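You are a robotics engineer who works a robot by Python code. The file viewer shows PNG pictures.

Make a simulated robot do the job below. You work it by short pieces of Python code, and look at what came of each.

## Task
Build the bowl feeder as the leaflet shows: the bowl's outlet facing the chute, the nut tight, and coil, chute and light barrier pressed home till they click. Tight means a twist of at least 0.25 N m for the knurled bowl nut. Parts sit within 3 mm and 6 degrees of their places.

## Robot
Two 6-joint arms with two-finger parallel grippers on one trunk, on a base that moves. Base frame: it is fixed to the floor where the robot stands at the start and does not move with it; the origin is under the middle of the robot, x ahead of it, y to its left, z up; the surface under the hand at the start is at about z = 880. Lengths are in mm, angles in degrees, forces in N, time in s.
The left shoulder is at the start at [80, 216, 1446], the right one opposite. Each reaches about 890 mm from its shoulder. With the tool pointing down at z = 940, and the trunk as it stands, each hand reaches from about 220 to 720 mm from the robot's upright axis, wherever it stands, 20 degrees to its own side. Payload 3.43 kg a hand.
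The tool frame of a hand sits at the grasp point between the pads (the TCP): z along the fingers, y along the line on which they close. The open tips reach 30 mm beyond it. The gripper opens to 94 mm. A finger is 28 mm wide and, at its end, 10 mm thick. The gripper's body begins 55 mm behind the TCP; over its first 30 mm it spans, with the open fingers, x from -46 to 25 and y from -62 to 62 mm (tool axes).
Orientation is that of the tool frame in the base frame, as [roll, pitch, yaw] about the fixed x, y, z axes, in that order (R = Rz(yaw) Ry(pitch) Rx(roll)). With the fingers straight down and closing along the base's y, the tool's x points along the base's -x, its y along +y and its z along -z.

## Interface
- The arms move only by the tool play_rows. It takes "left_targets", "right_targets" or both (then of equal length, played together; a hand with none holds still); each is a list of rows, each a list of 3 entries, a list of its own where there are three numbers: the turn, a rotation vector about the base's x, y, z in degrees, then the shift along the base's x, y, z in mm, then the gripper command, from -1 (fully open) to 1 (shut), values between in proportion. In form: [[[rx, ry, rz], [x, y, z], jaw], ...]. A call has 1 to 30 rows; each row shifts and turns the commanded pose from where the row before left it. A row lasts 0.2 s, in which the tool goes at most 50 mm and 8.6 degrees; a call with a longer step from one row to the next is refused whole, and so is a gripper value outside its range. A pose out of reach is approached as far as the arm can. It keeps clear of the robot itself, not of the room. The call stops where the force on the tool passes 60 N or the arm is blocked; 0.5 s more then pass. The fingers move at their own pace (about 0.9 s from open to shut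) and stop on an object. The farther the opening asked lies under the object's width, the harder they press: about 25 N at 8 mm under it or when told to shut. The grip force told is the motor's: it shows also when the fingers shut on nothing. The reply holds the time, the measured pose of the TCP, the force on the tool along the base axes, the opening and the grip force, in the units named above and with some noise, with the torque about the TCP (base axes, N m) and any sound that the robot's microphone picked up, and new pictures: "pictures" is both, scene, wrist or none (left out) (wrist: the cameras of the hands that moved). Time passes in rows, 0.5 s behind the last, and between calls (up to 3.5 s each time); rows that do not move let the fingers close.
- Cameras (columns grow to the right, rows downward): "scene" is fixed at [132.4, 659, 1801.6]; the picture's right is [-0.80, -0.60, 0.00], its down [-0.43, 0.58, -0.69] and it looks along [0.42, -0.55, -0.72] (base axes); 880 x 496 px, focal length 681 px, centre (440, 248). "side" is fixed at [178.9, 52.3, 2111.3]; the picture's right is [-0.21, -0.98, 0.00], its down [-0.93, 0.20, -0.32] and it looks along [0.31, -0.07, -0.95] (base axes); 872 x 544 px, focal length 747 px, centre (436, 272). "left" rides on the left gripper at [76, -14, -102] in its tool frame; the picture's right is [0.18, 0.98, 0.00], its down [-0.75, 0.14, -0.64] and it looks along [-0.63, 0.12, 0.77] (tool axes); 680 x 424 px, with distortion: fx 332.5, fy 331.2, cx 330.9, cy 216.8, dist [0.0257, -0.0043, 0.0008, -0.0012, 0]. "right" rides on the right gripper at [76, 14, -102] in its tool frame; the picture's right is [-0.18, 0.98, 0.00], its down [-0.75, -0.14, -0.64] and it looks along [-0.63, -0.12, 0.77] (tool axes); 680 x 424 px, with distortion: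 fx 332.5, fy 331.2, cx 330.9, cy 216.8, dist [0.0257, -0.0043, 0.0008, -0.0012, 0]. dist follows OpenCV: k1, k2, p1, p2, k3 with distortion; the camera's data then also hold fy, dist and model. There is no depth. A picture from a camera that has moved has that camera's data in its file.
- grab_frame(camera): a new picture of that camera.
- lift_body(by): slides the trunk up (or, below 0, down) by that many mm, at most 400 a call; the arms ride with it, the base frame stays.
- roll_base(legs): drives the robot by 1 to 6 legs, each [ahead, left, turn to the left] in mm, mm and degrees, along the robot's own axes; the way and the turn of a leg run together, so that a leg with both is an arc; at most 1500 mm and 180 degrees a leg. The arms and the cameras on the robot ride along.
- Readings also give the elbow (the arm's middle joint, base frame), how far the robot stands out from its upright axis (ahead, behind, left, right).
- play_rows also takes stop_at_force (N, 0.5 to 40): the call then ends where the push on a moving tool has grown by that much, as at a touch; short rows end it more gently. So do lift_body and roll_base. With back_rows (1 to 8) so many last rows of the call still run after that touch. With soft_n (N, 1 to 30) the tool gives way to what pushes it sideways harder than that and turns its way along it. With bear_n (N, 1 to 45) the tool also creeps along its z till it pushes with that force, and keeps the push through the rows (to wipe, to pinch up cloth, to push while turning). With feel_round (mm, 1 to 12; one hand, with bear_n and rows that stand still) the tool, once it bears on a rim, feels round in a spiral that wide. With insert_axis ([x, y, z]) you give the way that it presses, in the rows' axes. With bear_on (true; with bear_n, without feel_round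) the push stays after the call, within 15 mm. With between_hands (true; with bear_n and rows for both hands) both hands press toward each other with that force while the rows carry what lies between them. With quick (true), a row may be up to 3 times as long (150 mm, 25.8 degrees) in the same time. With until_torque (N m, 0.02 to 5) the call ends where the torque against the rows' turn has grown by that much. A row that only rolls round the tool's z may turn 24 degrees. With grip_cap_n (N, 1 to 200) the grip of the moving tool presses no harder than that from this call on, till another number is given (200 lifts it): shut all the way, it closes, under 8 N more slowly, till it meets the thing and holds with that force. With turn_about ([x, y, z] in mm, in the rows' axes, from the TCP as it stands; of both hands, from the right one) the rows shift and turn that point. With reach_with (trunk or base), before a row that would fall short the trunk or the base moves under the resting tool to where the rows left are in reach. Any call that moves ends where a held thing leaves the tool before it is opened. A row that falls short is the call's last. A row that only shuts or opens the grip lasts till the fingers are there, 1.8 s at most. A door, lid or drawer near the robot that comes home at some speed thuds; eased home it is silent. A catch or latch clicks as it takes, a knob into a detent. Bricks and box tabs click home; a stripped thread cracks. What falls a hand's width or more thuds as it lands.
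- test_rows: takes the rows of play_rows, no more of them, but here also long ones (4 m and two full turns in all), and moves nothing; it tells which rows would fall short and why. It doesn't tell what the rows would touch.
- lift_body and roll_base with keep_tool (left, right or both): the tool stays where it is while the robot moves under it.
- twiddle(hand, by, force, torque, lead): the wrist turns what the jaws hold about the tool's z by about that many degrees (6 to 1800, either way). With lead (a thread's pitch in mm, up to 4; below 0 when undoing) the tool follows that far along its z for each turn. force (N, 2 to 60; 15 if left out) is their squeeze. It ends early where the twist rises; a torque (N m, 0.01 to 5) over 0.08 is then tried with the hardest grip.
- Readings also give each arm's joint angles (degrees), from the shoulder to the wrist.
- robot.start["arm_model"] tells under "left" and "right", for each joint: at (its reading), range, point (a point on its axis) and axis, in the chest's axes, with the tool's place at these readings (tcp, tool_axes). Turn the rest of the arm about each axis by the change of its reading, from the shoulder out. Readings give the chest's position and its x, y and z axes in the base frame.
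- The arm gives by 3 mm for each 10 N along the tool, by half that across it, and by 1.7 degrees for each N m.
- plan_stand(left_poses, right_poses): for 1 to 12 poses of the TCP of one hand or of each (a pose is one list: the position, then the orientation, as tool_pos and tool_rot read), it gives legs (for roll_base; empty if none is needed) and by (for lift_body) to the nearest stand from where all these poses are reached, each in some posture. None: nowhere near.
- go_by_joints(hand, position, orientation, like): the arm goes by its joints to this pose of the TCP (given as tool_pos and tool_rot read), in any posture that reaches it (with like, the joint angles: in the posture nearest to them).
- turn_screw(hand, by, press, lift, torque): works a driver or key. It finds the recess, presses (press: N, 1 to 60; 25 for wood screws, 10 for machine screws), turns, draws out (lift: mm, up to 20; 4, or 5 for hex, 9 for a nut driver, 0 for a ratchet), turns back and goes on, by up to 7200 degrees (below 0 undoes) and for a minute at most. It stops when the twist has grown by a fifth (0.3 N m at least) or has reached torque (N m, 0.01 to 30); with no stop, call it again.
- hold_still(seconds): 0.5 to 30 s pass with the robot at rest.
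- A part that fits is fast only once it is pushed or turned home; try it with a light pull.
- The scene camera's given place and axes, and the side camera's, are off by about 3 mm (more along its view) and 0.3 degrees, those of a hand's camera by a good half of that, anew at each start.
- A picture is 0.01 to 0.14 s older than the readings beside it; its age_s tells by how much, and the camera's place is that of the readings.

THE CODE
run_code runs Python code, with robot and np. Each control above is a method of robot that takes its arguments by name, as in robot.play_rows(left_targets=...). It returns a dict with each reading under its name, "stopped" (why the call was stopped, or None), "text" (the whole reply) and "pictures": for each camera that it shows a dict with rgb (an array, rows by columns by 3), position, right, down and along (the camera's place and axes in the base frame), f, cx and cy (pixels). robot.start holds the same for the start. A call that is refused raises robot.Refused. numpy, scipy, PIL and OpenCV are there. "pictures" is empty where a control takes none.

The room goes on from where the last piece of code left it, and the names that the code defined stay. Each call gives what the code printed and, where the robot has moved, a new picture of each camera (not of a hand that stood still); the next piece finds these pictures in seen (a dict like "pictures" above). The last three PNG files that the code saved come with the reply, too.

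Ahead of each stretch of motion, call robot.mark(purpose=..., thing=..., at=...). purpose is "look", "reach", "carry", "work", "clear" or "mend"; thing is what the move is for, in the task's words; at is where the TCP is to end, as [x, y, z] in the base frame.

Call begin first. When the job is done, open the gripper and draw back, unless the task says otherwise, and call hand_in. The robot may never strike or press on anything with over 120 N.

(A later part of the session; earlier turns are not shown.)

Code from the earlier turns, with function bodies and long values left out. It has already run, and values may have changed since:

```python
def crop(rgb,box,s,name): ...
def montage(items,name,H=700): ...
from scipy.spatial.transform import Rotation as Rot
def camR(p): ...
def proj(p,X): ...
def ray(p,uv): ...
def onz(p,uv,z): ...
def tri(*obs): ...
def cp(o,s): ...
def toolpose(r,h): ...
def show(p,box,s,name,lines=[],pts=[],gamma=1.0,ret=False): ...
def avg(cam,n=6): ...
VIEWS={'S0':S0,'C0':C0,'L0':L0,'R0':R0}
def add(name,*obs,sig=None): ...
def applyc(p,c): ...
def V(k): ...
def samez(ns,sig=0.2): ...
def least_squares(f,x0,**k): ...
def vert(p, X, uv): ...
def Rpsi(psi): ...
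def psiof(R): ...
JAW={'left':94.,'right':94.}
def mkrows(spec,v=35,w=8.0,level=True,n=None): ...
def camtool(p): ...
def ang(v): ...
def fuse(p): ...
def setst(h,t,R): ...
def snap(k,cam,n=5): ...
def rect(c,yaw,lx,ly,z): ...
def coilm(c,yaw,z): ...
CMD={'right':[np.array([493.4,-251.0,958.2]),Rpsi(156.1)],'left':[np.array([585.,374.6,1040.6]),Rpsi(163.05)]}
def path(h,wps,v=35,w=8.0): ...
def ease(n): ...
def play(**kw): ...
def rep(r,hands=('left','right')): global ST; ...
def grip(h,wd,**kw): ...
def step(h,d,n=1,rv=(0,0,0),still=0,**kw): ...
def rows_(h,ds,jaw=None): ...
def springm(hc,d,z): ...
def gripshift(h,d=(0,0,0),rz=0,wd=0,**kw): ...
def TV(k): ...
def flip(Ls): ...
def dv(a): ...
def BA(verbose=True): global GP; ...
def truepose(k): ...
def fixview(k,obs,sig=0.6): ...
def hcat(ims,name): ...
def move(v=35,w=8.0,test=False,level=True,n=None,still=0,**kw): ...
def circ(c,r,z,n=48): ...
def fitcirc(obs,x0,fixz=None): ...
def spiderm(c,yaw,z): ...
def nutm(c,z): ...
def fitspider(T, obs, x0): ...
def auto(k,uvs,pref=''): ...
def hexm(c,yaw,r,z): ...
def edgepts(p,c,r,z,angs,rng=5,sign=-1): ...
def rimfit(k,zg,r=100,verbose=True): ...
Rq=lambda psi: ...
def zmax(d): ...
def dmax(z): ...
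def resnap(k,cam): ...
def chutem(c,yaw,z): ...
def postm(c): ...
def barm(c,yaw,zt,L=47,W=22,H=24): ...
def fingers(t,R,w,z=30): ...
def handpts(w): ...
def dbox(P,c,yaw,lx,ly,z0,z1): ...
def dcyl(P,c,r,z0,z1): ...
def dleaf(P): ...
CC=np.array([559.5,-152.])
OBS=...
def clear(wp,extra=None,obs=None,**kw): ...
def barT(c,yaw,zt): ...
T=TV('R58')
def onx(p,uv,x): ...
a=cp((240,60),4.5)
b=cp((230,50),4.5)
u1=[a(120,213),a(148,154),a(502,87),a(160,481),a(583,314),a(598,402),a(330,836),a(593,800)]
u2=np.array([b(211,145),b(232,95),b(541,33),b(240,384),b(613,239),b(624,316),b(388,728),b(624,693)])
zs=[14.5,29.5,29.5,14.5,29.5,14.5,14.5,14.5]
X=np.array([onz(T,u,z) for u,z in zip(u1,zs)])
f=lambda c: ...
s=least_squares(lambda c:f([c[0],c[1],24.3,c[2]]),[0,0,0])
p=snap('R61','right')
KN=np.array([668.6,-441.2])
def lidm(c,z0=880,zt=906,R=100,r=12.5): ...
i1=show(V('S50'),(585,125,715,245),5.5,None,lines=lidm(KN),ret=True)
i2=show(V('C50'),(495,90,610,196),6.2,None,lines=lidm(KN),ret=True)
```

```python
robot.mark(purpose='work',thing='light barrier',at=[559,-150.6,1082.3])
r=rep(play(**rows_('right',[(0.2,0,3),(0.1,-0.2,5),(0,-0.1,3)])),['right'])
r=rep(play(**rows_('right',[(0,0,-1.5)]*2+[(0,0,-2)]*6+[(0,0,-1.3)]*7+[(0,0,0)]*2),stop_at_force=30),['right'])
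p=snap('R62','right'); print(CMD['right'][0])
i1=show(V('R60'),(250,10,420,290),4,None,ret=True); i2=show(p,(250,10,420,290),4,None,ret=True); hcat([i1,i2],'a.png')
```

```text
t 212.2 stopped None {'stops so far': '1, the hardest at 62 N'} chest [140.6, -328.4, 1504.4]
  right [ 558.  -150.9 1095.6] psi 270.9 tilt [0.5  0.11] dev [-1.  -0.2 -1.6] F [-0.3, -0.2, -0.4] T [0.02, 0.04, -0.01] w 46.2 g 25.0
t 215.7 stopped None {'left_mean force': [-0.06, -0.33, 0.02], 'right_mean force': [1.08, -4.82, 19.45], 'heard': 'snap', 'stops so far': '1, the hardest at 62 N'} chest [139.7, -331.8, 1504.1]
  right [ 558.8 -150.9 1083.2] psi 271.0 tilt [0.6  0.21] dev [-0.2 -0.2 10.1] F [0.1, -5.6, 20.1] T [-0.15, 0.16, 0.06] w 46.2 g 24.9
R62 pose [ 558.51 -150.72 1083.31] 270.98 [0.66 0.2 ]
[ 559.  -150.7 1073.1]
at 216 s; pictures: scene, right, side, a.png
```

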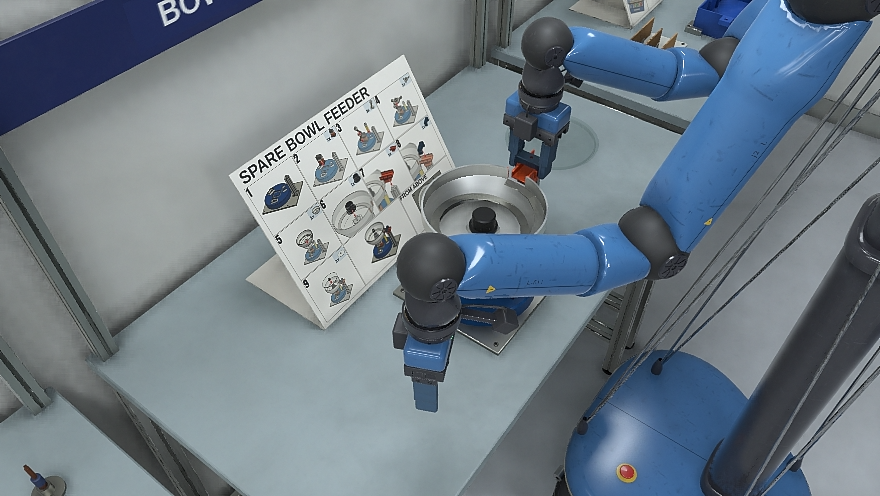

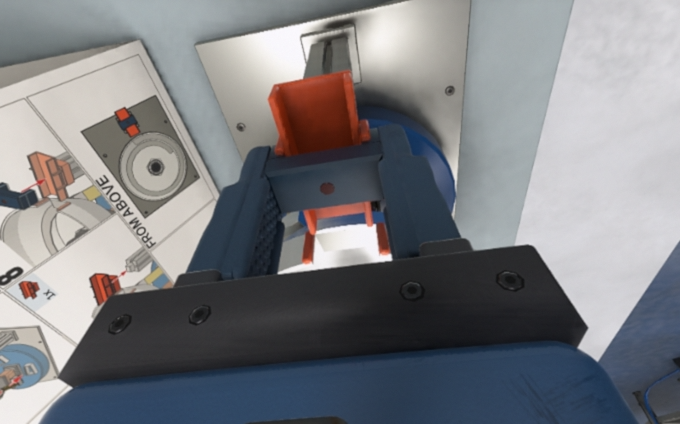

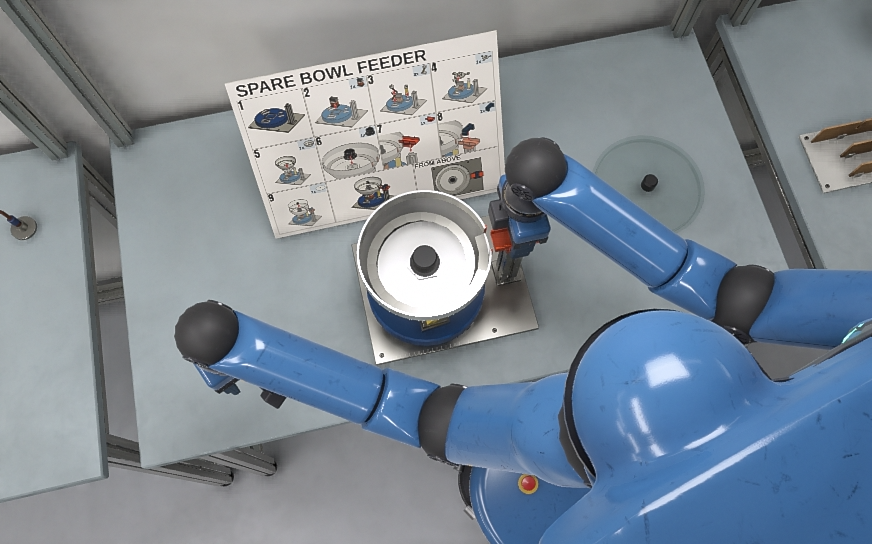

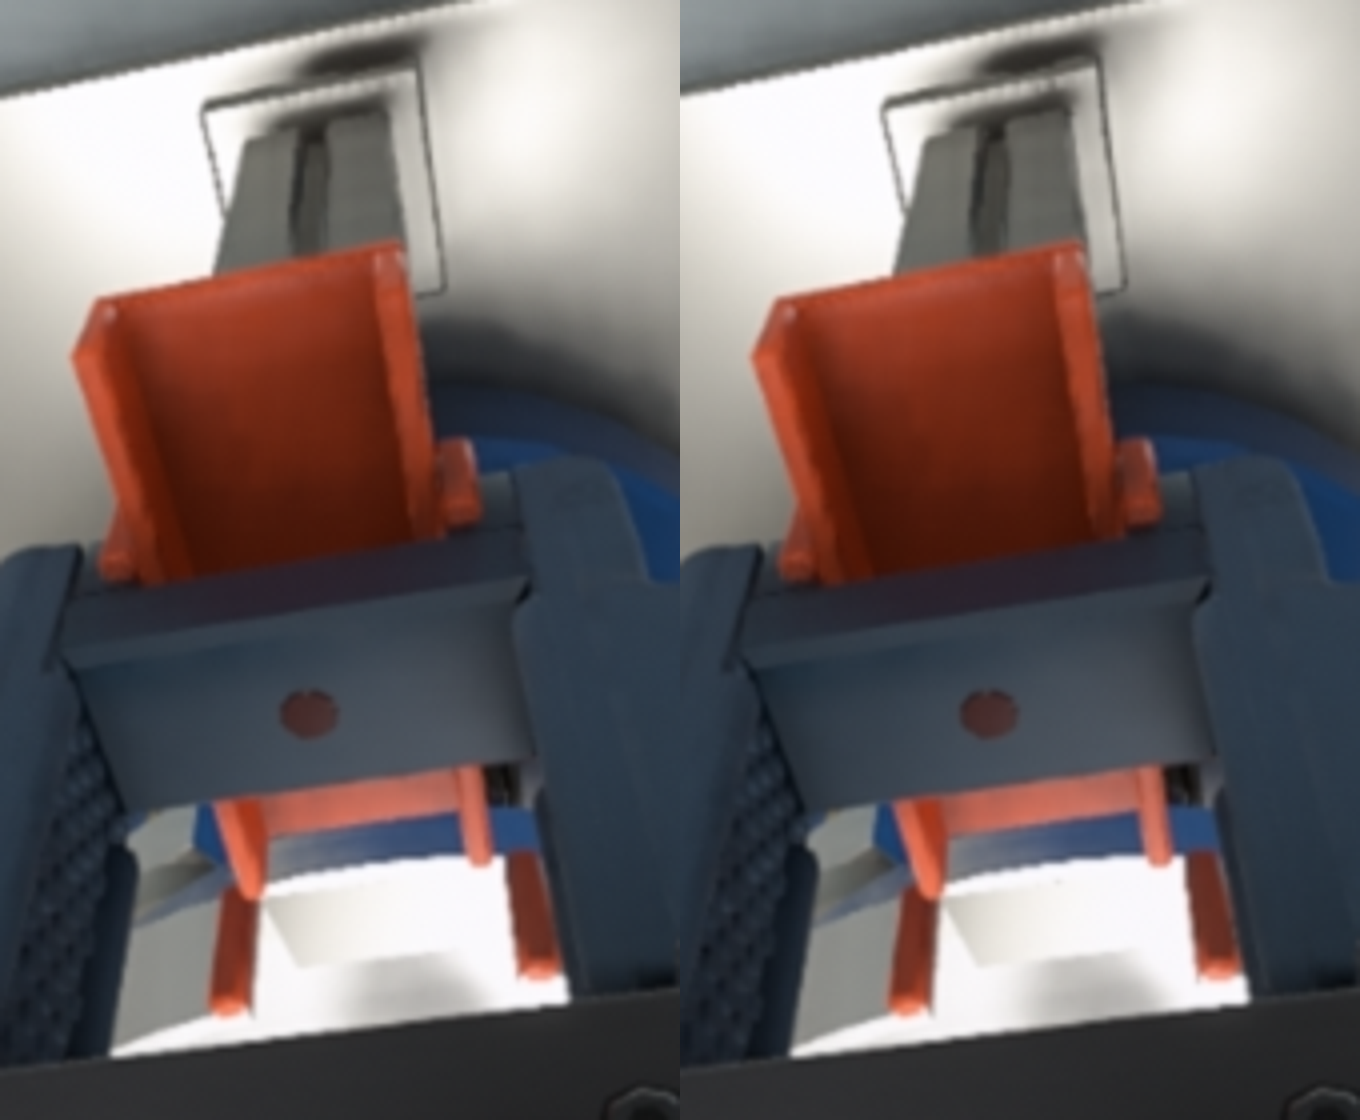

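```python
r=rep(play(**rows_('right',[(0,-0.1,1.5)]*5+[(0,0,0)]*2)),['right'])
fz=r['right_mean force'][2]
if 'heard' not in r and fz>-2.3:
    dz=(fz+3.3)/2.9; print('dz',dz)
    r=rep(play(**rows_('right',[(0,0,dz/3)]*3+[(0,0,0)]*3)),['right'])
p=snap('R63','right'); print(CMD['right'][0])
i1=show(V('R62'),(250,10,420,290),4,None,ret=True); i2=show(p,(250,10,420,290),4,None,ret=True); hcat([i1,i2],'a.png')
```

```text
t 217.2 stopped None {'left_mean force': [0.29, -0.27, 0.36], 'right_mean force': [1.17, -0.26, 4.6], 'stops so far': '1, the hardest at 62 N'} chest [141.0, -329.1, 1503.9]
  right [ 558.8 -150.9 1083.2] psi 271.0 tilt [0.7  0.21] dev [-0.2  0.3  2.6] F [2.3, -0.3, 4.3] T [-0.02, 0.02, 0.07] w 46.2 g 24.7
dz 2.7241379310344827
t 218.5 stopped None {'left_mean force': [0.41, -0.03, -0.02], 'right_mean force': [1.75, 0.87, -1.47], 'stops so far': '1, the hardest at 62 N'} chest [143.0, -327.9, 1503.7]
  right [ 558.9 -150.9 1083.2] psi 271.0 tilt [0.6  0.21] dev [-0.1   0.3  -0.12] F [2.1, 0.8, -1.1] T [0.08, 0.0, 0.04] w 46.2 g 24.5
R63 pose [ 558.61 -150.74 1083.32] 270.99 [0.62 0.22]
[ 559.   -151.2  1083.32]
at 219 s; pictures: scene, side, a.png
```

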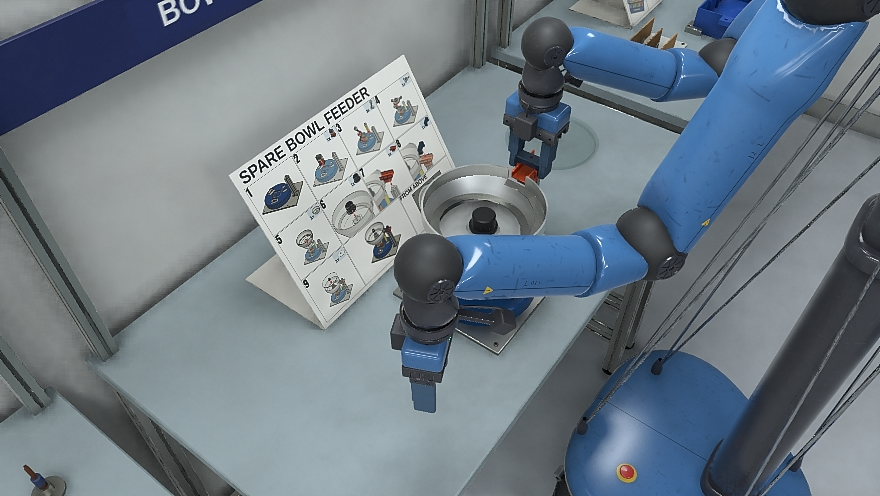

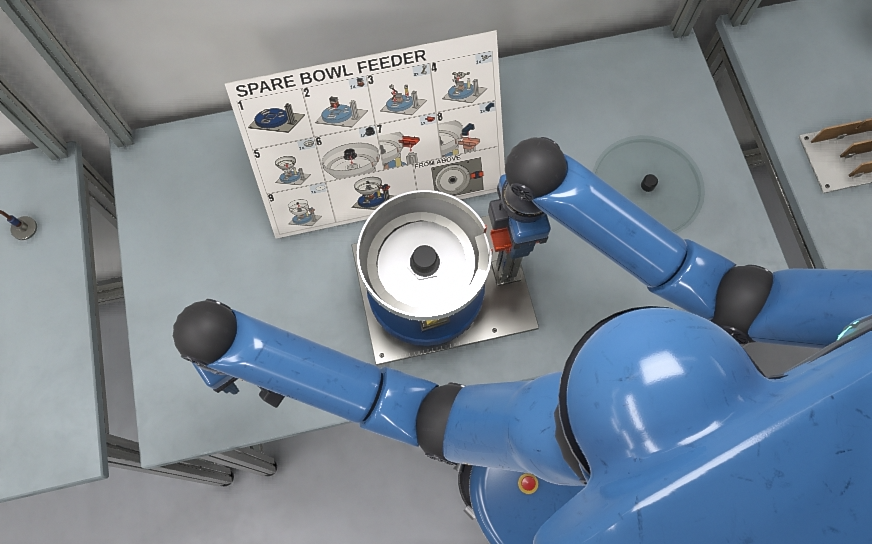

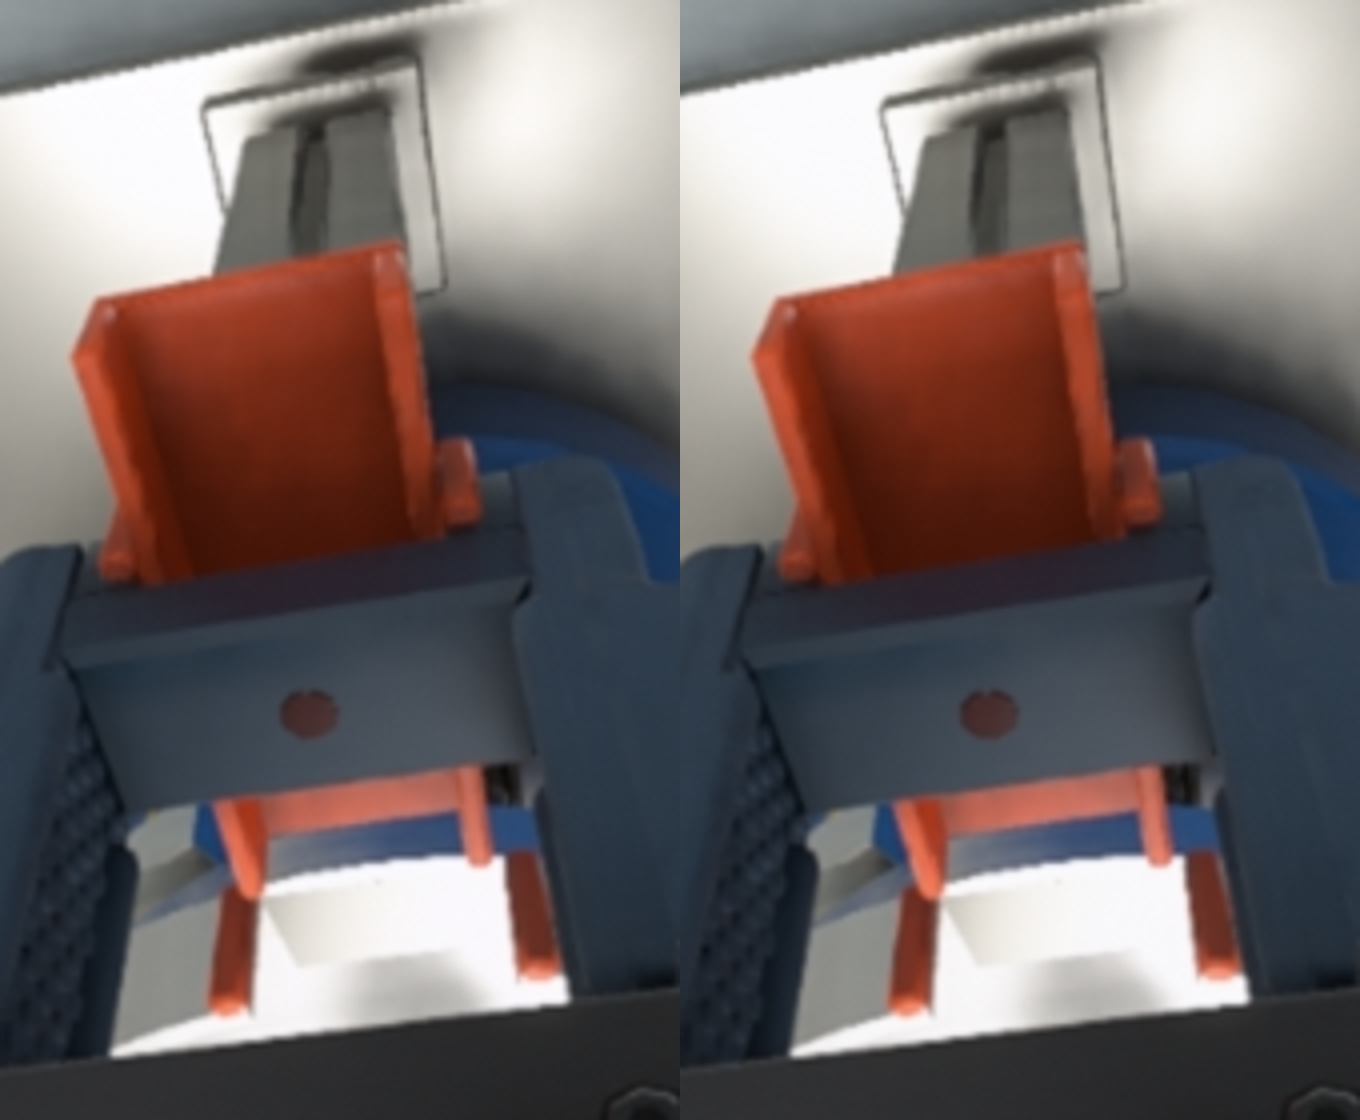

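```python
r=rep(play(**rows_('right',[(0,0,0.5)]*2+[(0,0,0)]*3)),['right'])
p=snap('R64','right'); print(CMD['right'][0])
d=np.abs(VIEWS['R64']['rgb'].astype(float)-VIEWS['R62']['rgb'].astype(float))[60:240,260:400].mean(); d0=np.abs(VIEWS['R61']['rgb'].astype(float)-VIEWS['R62']['rgb'].astype(float))[60:240,260:400].mean(); print(d,d0)
show(V('R58'),(0,20,220,330),3.6,'a.png',gamma=1.2)
show(V('R57'),(0,0,230,290),3.8,'b.png',gamma=1.2,lines=lidm(KN))
```

```text
t 219.6 stopped None {'left_mean force': [0.16, 0.13, 0.25], 'right_mean force': [0.1, 3.04, -3.97], 'stops so far': '1, the hardest at 62 N'} chest [142.2, -327.1, 1503.6]
  right [ 558.9 -150.9 1083.3] psi 271.0 tilt [0.6  0.21] dev [-0.1   0.3  -1.02] F [0.0, 2.1, -4.8] T [0.11, -0.01, 0.05] w 46.2 g 25.1
R64 pose [ 558.45 -151.08 1082.42] 271.0 [0.59 0.22]
[ 559.   -151.2  1084.32]
1.7418518518518518 7.49318783068783
at 220 s; pictures: scene, side, a.png, b.png
```

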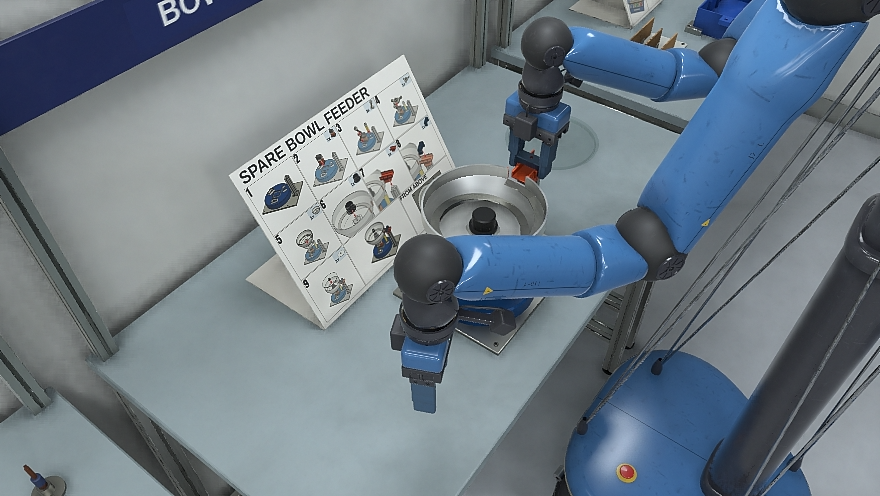

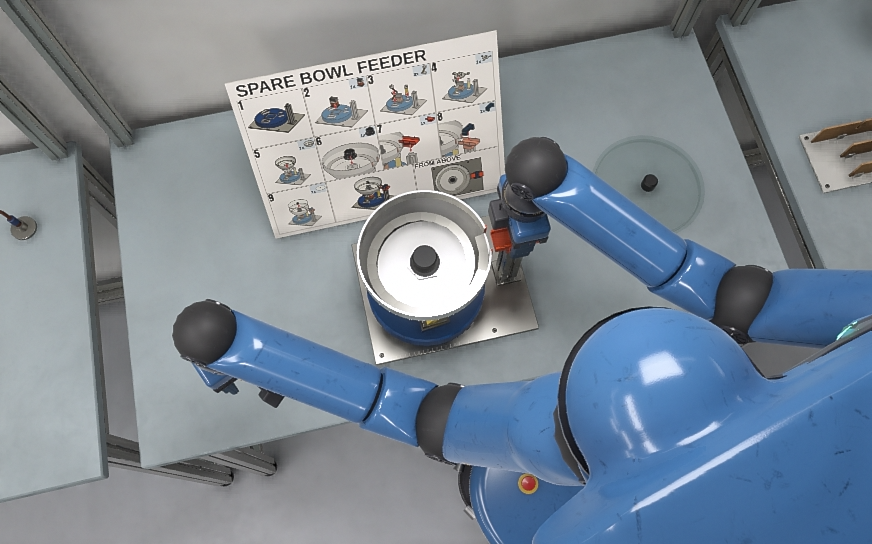

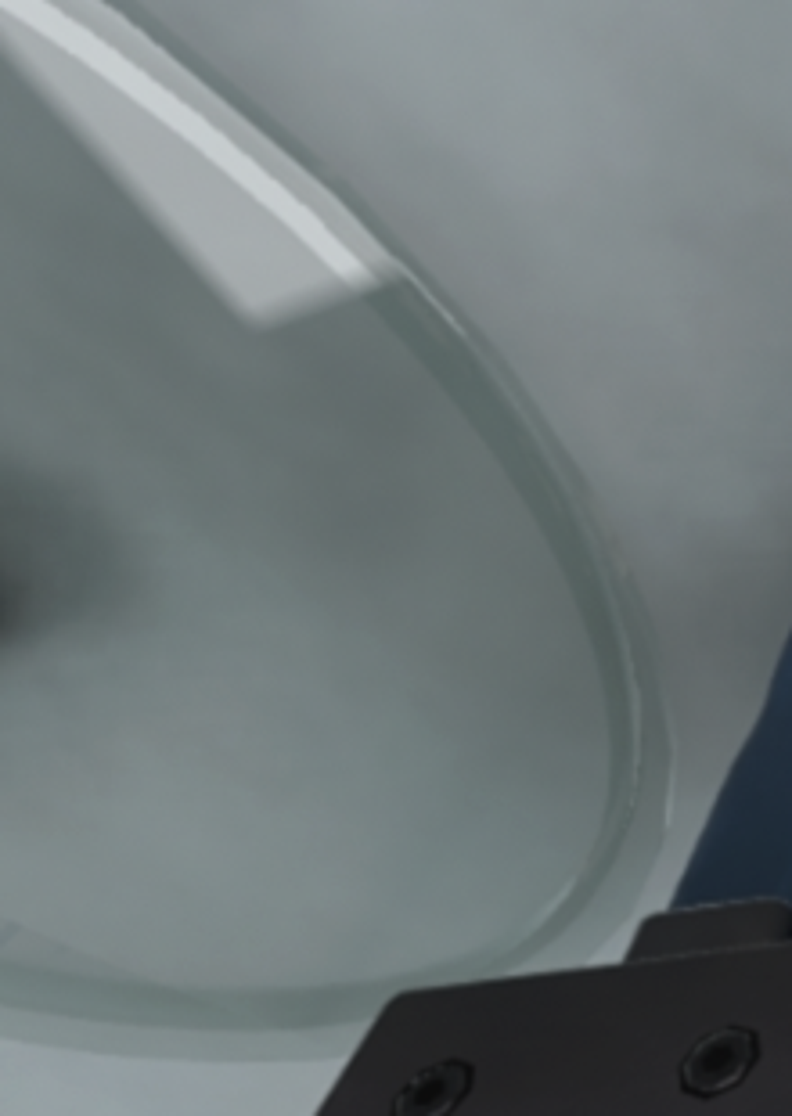

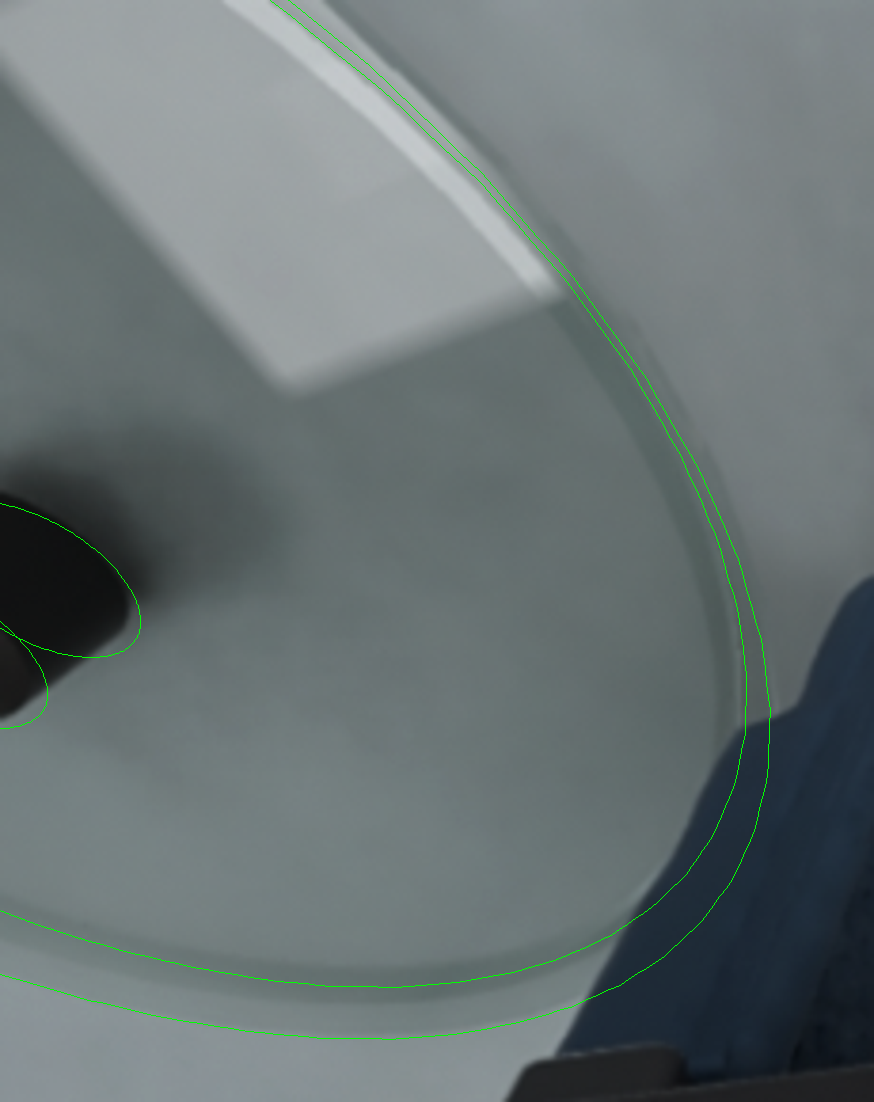

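```python
OBS['barrier']=lambda P:dbox(P,CC,271,22,47,1050,1074.5)
wp=[((559.8,-190,1078),271,74),((562,-232,1062),271,74),((590,-305,1025),268,66),((660,-430,968),260,52),((668,-441,945),260,50)]
JAW['right']=74; clear(wp); move(right=wp+[((668,-441,921),260,50)],test=True); JAW['right']=0
```

```text
0 [ 559. -163. 1083.] 271 74 {'chute': 16, 'post': 32, 'bowl': 34, 'leaf': 178, 'plate': 163, 'barrier': 13}
1 [ 560. -188. 1078.] 271 74 {'chute': 17, 'post': 29, 'bowl': 50, 'leaf': 175, 'plate': 158, 'barrier': 13}
2 [ 561. -220. 1067.] 271 74 {'chute': 17, 'post': 32, 'bowl': 72, 'leaf': 170, 'plate': 149, 'barrier': 25}
3 [ 566. -250. 1054.] 271 73 {'chute': 32, 'post': 53, 'bowl': 87, 'leaf': 165, 'plate': 144, 'barrier': 48}
4 [ 577. -279. 1039.] 269 70 {'chute': 49, 'post': 79, 'bowl': 107, 'leaf': 161, 'plate': 143, 'barrier': 58}
5 [ 591. -307. 1024.] 268 66 {'chute': 60, 'post': 95, 'bowl': 131, 'leaf': 162, 'plate': 145, 'barrier': 79}
6 [ 605. -337. 1012.] 266 63 {'chute': 81, 'post': 111, 'bowl': 157, 'leaf': 163, 'plate': 155, 'barrier': 104}
7 [ 622. -367. 1002.] 264 59 {'chute': 107, 'post': 133, 'bowl': 184, 'leaf': 167, 'plate': 172, 'barrier': 132}
8 [ 639. -396.  991.] 262 56 {'chute': 135, 'post': 158, 'bowl': 212, 'leaf': 180, 'plate': 193, 'barrier': 160}
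9 [ 654. -421.  977.] 260 53 {'chute': 161, 'post': 183, 'bowl': 238, 'leaf': 196, 'plate': 214, 'barrier': 186}
10 [ 663. -434.  961.] 260 51 {'chute': 182, 'post': 203, 'bowl': 259, 'leaf': 210, 'plate': 230, 'barrier': 207}
11 [ 667. -440.  949.] 260 50 {'chute': 193, 'post': 215, 'bowl': 271, 'leaf': 218, 'plate': 231, 'barrier': 218}
12 [ 668. -441.  945.] 260 50 {'chute': 198, 'post': 219, 'bowl': 275, 'leaf': 220, 'plate': 231, 'barrier': 222}
14 every row is in reach
at 220 s; pictures: scene, side
```

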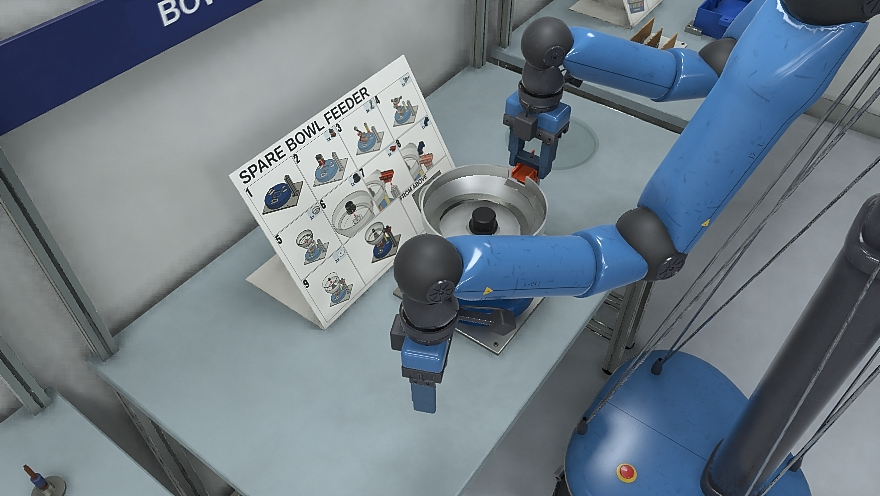

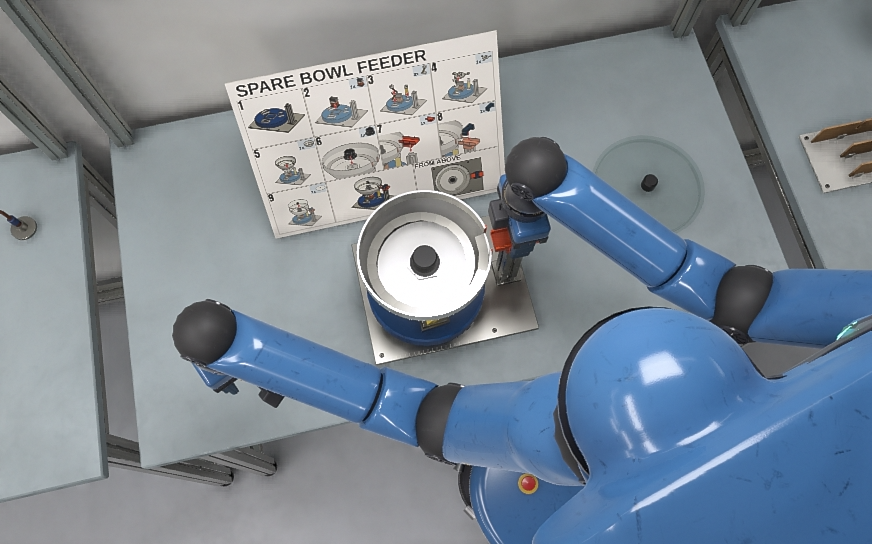

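```python
robot.mark(purpose='clear',thing='light barrier',at=[562,-232,1062])
r=gripshift('right',(0,0.3,-1.5),wd=74)
p=snap('R65','right')
if r['right_width']>68 and 'heard' not in r:
    robot.mark(purpose='reach',thing='lid',at=[668,-441,921])
    r=move(right=wp)
    p=snap('R66','right'); snap('S66','side'); snap('C66','scene')
    show(p,(80,0,600,290),2.6,'a.png',lines=lidm(KN))
    Mc=chutem((560.3,-152.3),271,1031)[:1]+barm((560.3,-152.3),1,1074,46.5,21,24)
    i1=show(V('S66'),(475,195,565,275),8,None,lines=Mc,ret=True); i2=show(V('C66'),(490,125,570,205),8,None,lines=Mc,ret=True)
    hcat([i1,i2],'c.png')
show(V('R65'),(200,50,480,290),4,'b.png',gamma=0.8)
```

```text
t 220.5 stopped None {'left_mean force': [-0.38, -0.23, -0.29], 'right_mean force': [0.21, 0.64, -1.08], 'stops so far': '1, the hardest at 62 N'} chest [140.6, -330.2, 1504.1]
  right [ 559.2 -151.2 1082.6] psi 271.0 tilt [0.6  0.21] dev [ 0.2  -0.3  -0.22] F [1.4, 0.3, 0.0] T [0.03, -0.03, 0.0] w 74.1 g 0.0
R65 pose [ 558.41 -151.48 1082.22] 270.99 [0.59 0.22]
t 223.5 stopped None {'stops so far': '1, the hardest at 62 N'} chest [140.8, -330.2, 1504.1]
  right [ 667.  -442.1  943.7] psi 260.2 tilt [ 0.59 -0.1 ] dev [-1.  -1.1 -1.3] F [0.9, 0.1, -0.4] T [0.0, -0.01, 0.0] w 50.2 g 0.1
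R66 pose [ 666.82 -442.1   944.05] 260.13 [ 0.54 -0.11]
at 223 s; pictures: scene, right, side, a.png, c.png, b.png
```

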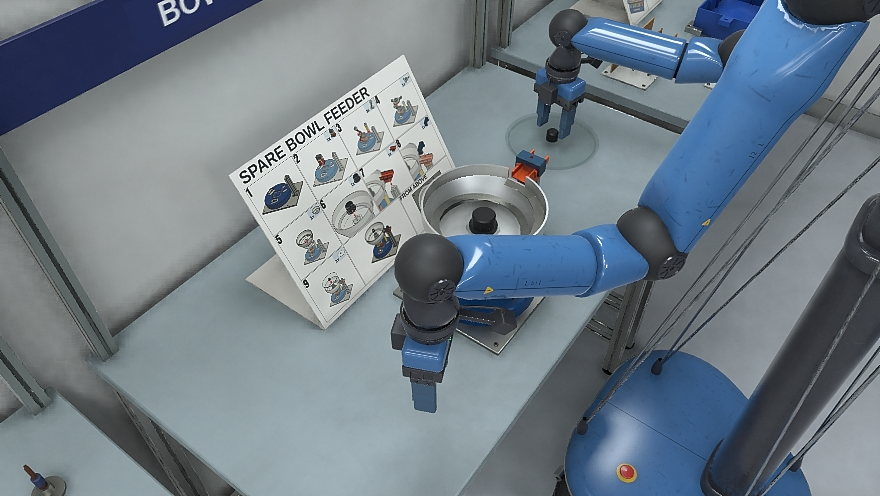

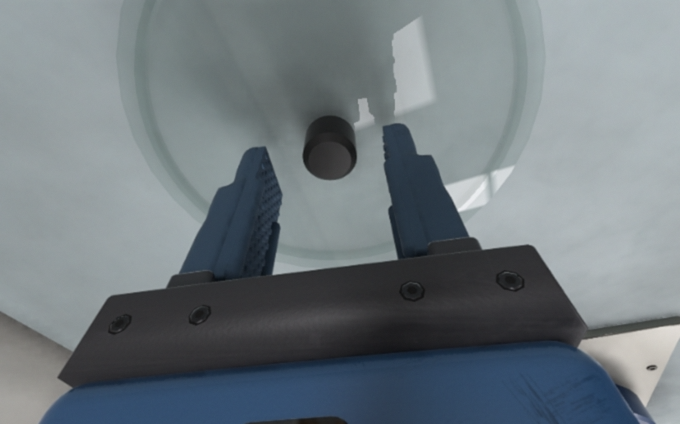

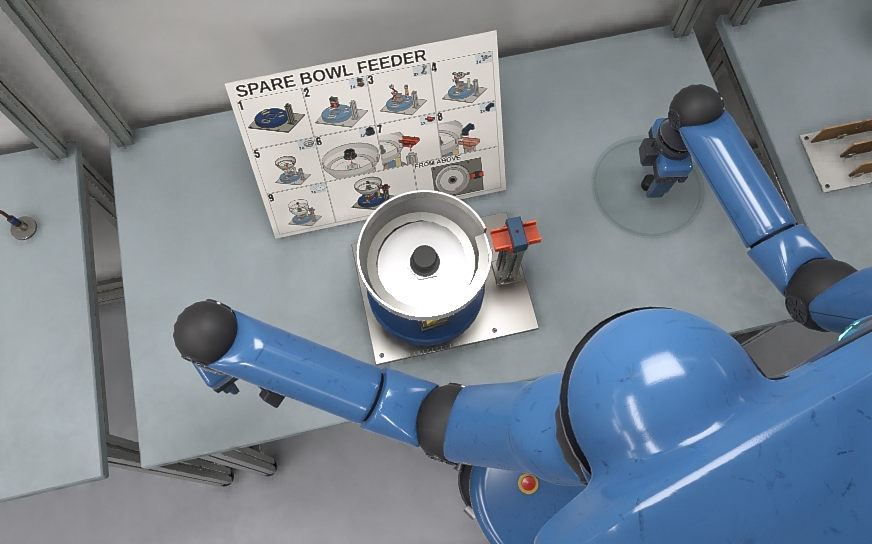

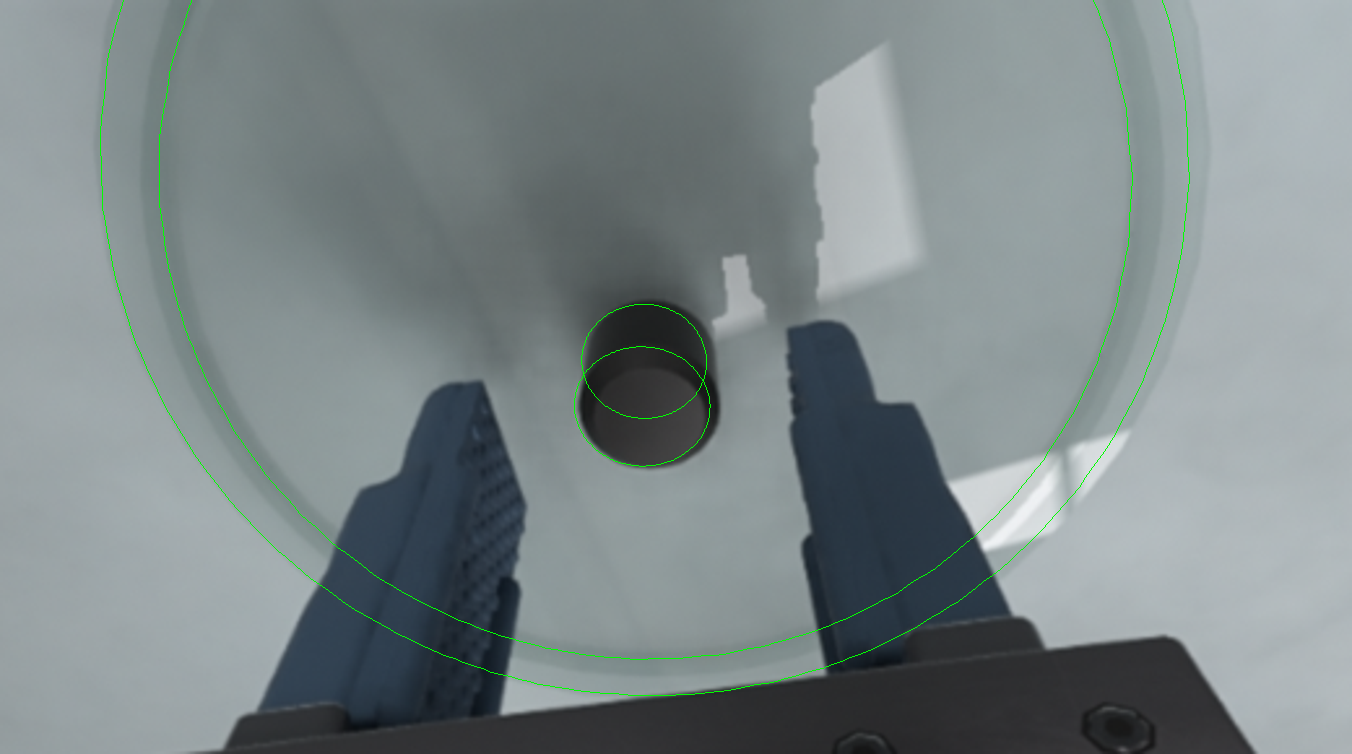

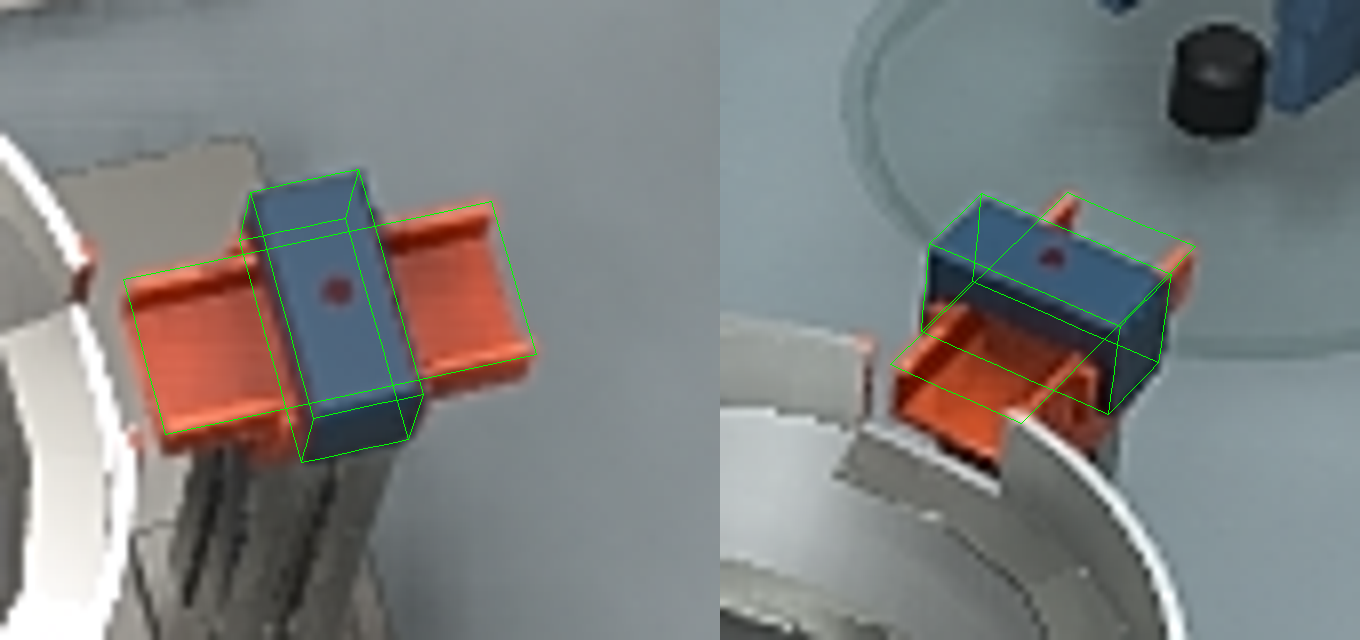

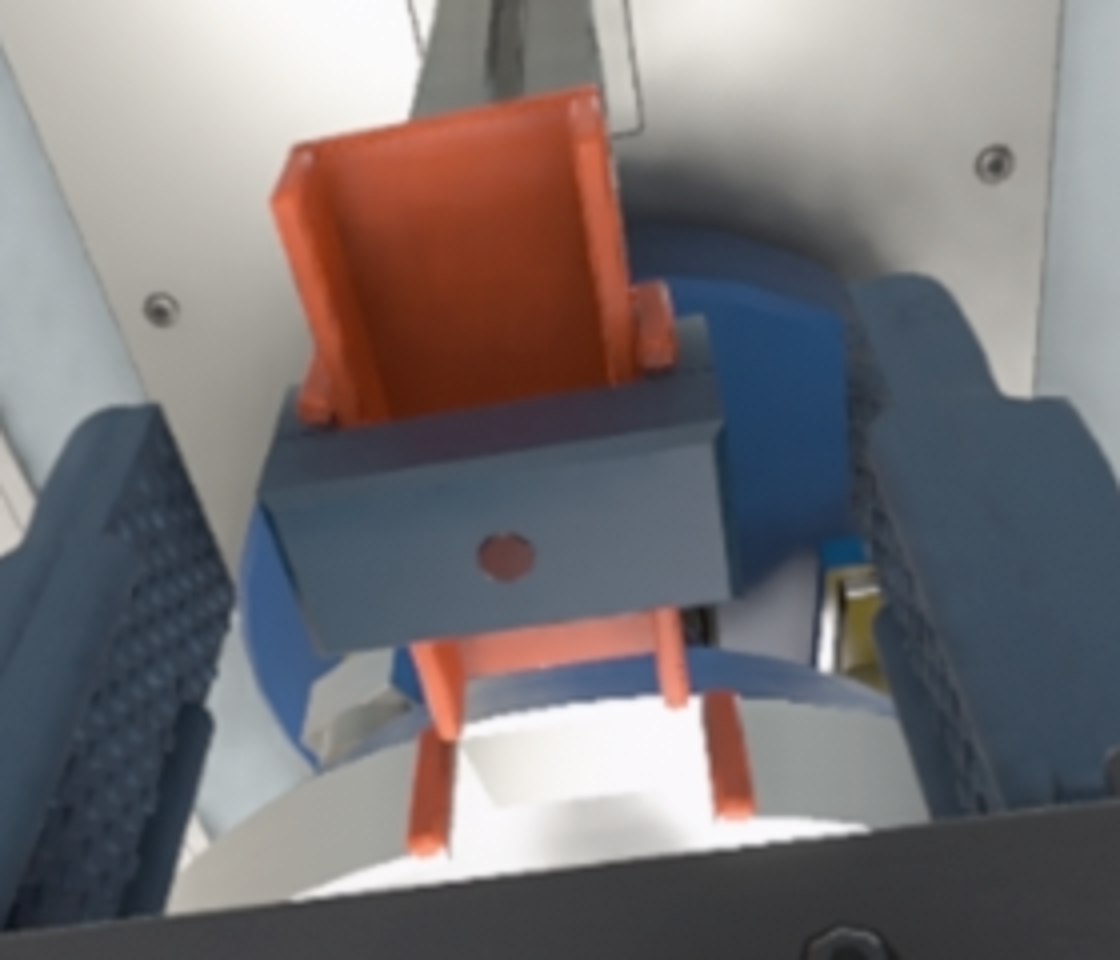

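```python
fr=[.3,.45,.25]; ws=[47,42,38]
rows=[[[0,0,0],[-0.3*f,0,-23.0*f],1-w/47] for f,w in zip(fr,ws)]
r=rep(play(right_targets=rows+[[[0,0,0],[0,0,0],1.0]]),['right'])
p=snap('R67','right')
def lidT(c=(0,0),z0=-41.8): return flip([circ(c,10.5,z0+27.5),circ(c,13,z0+8),circ(c,101.5,z0+8),circ(c,95,z0)])
show(TV('R67'),(40,0,620,300),2.4,'a.png',lines=lidT())
show(TV('R67'),(270,120,390,230),8,'b.png',lines=lidT(),gamma=0.6)
```

```text
t 225.1 stopped None {'stops so far': '1, the hardest at 62 N'} chest [140.9, -330.0, 1504.1]
  right [ 665.8 -441.2  921.7] psi 260.2 tilt [ 0.57 -0.2 ] dev [-1.9 -0.2 -0.3] F [-0.4, 0.7, -0.2] T [0.02, 0.0, 0.01] w 25.0 g 25.1
R67 pose [ 665.68 -440.93  921.69] 260.18 [ 0.55 -0.24]
at 225 s; pictures: scene, right, side, a.png, b.png
```

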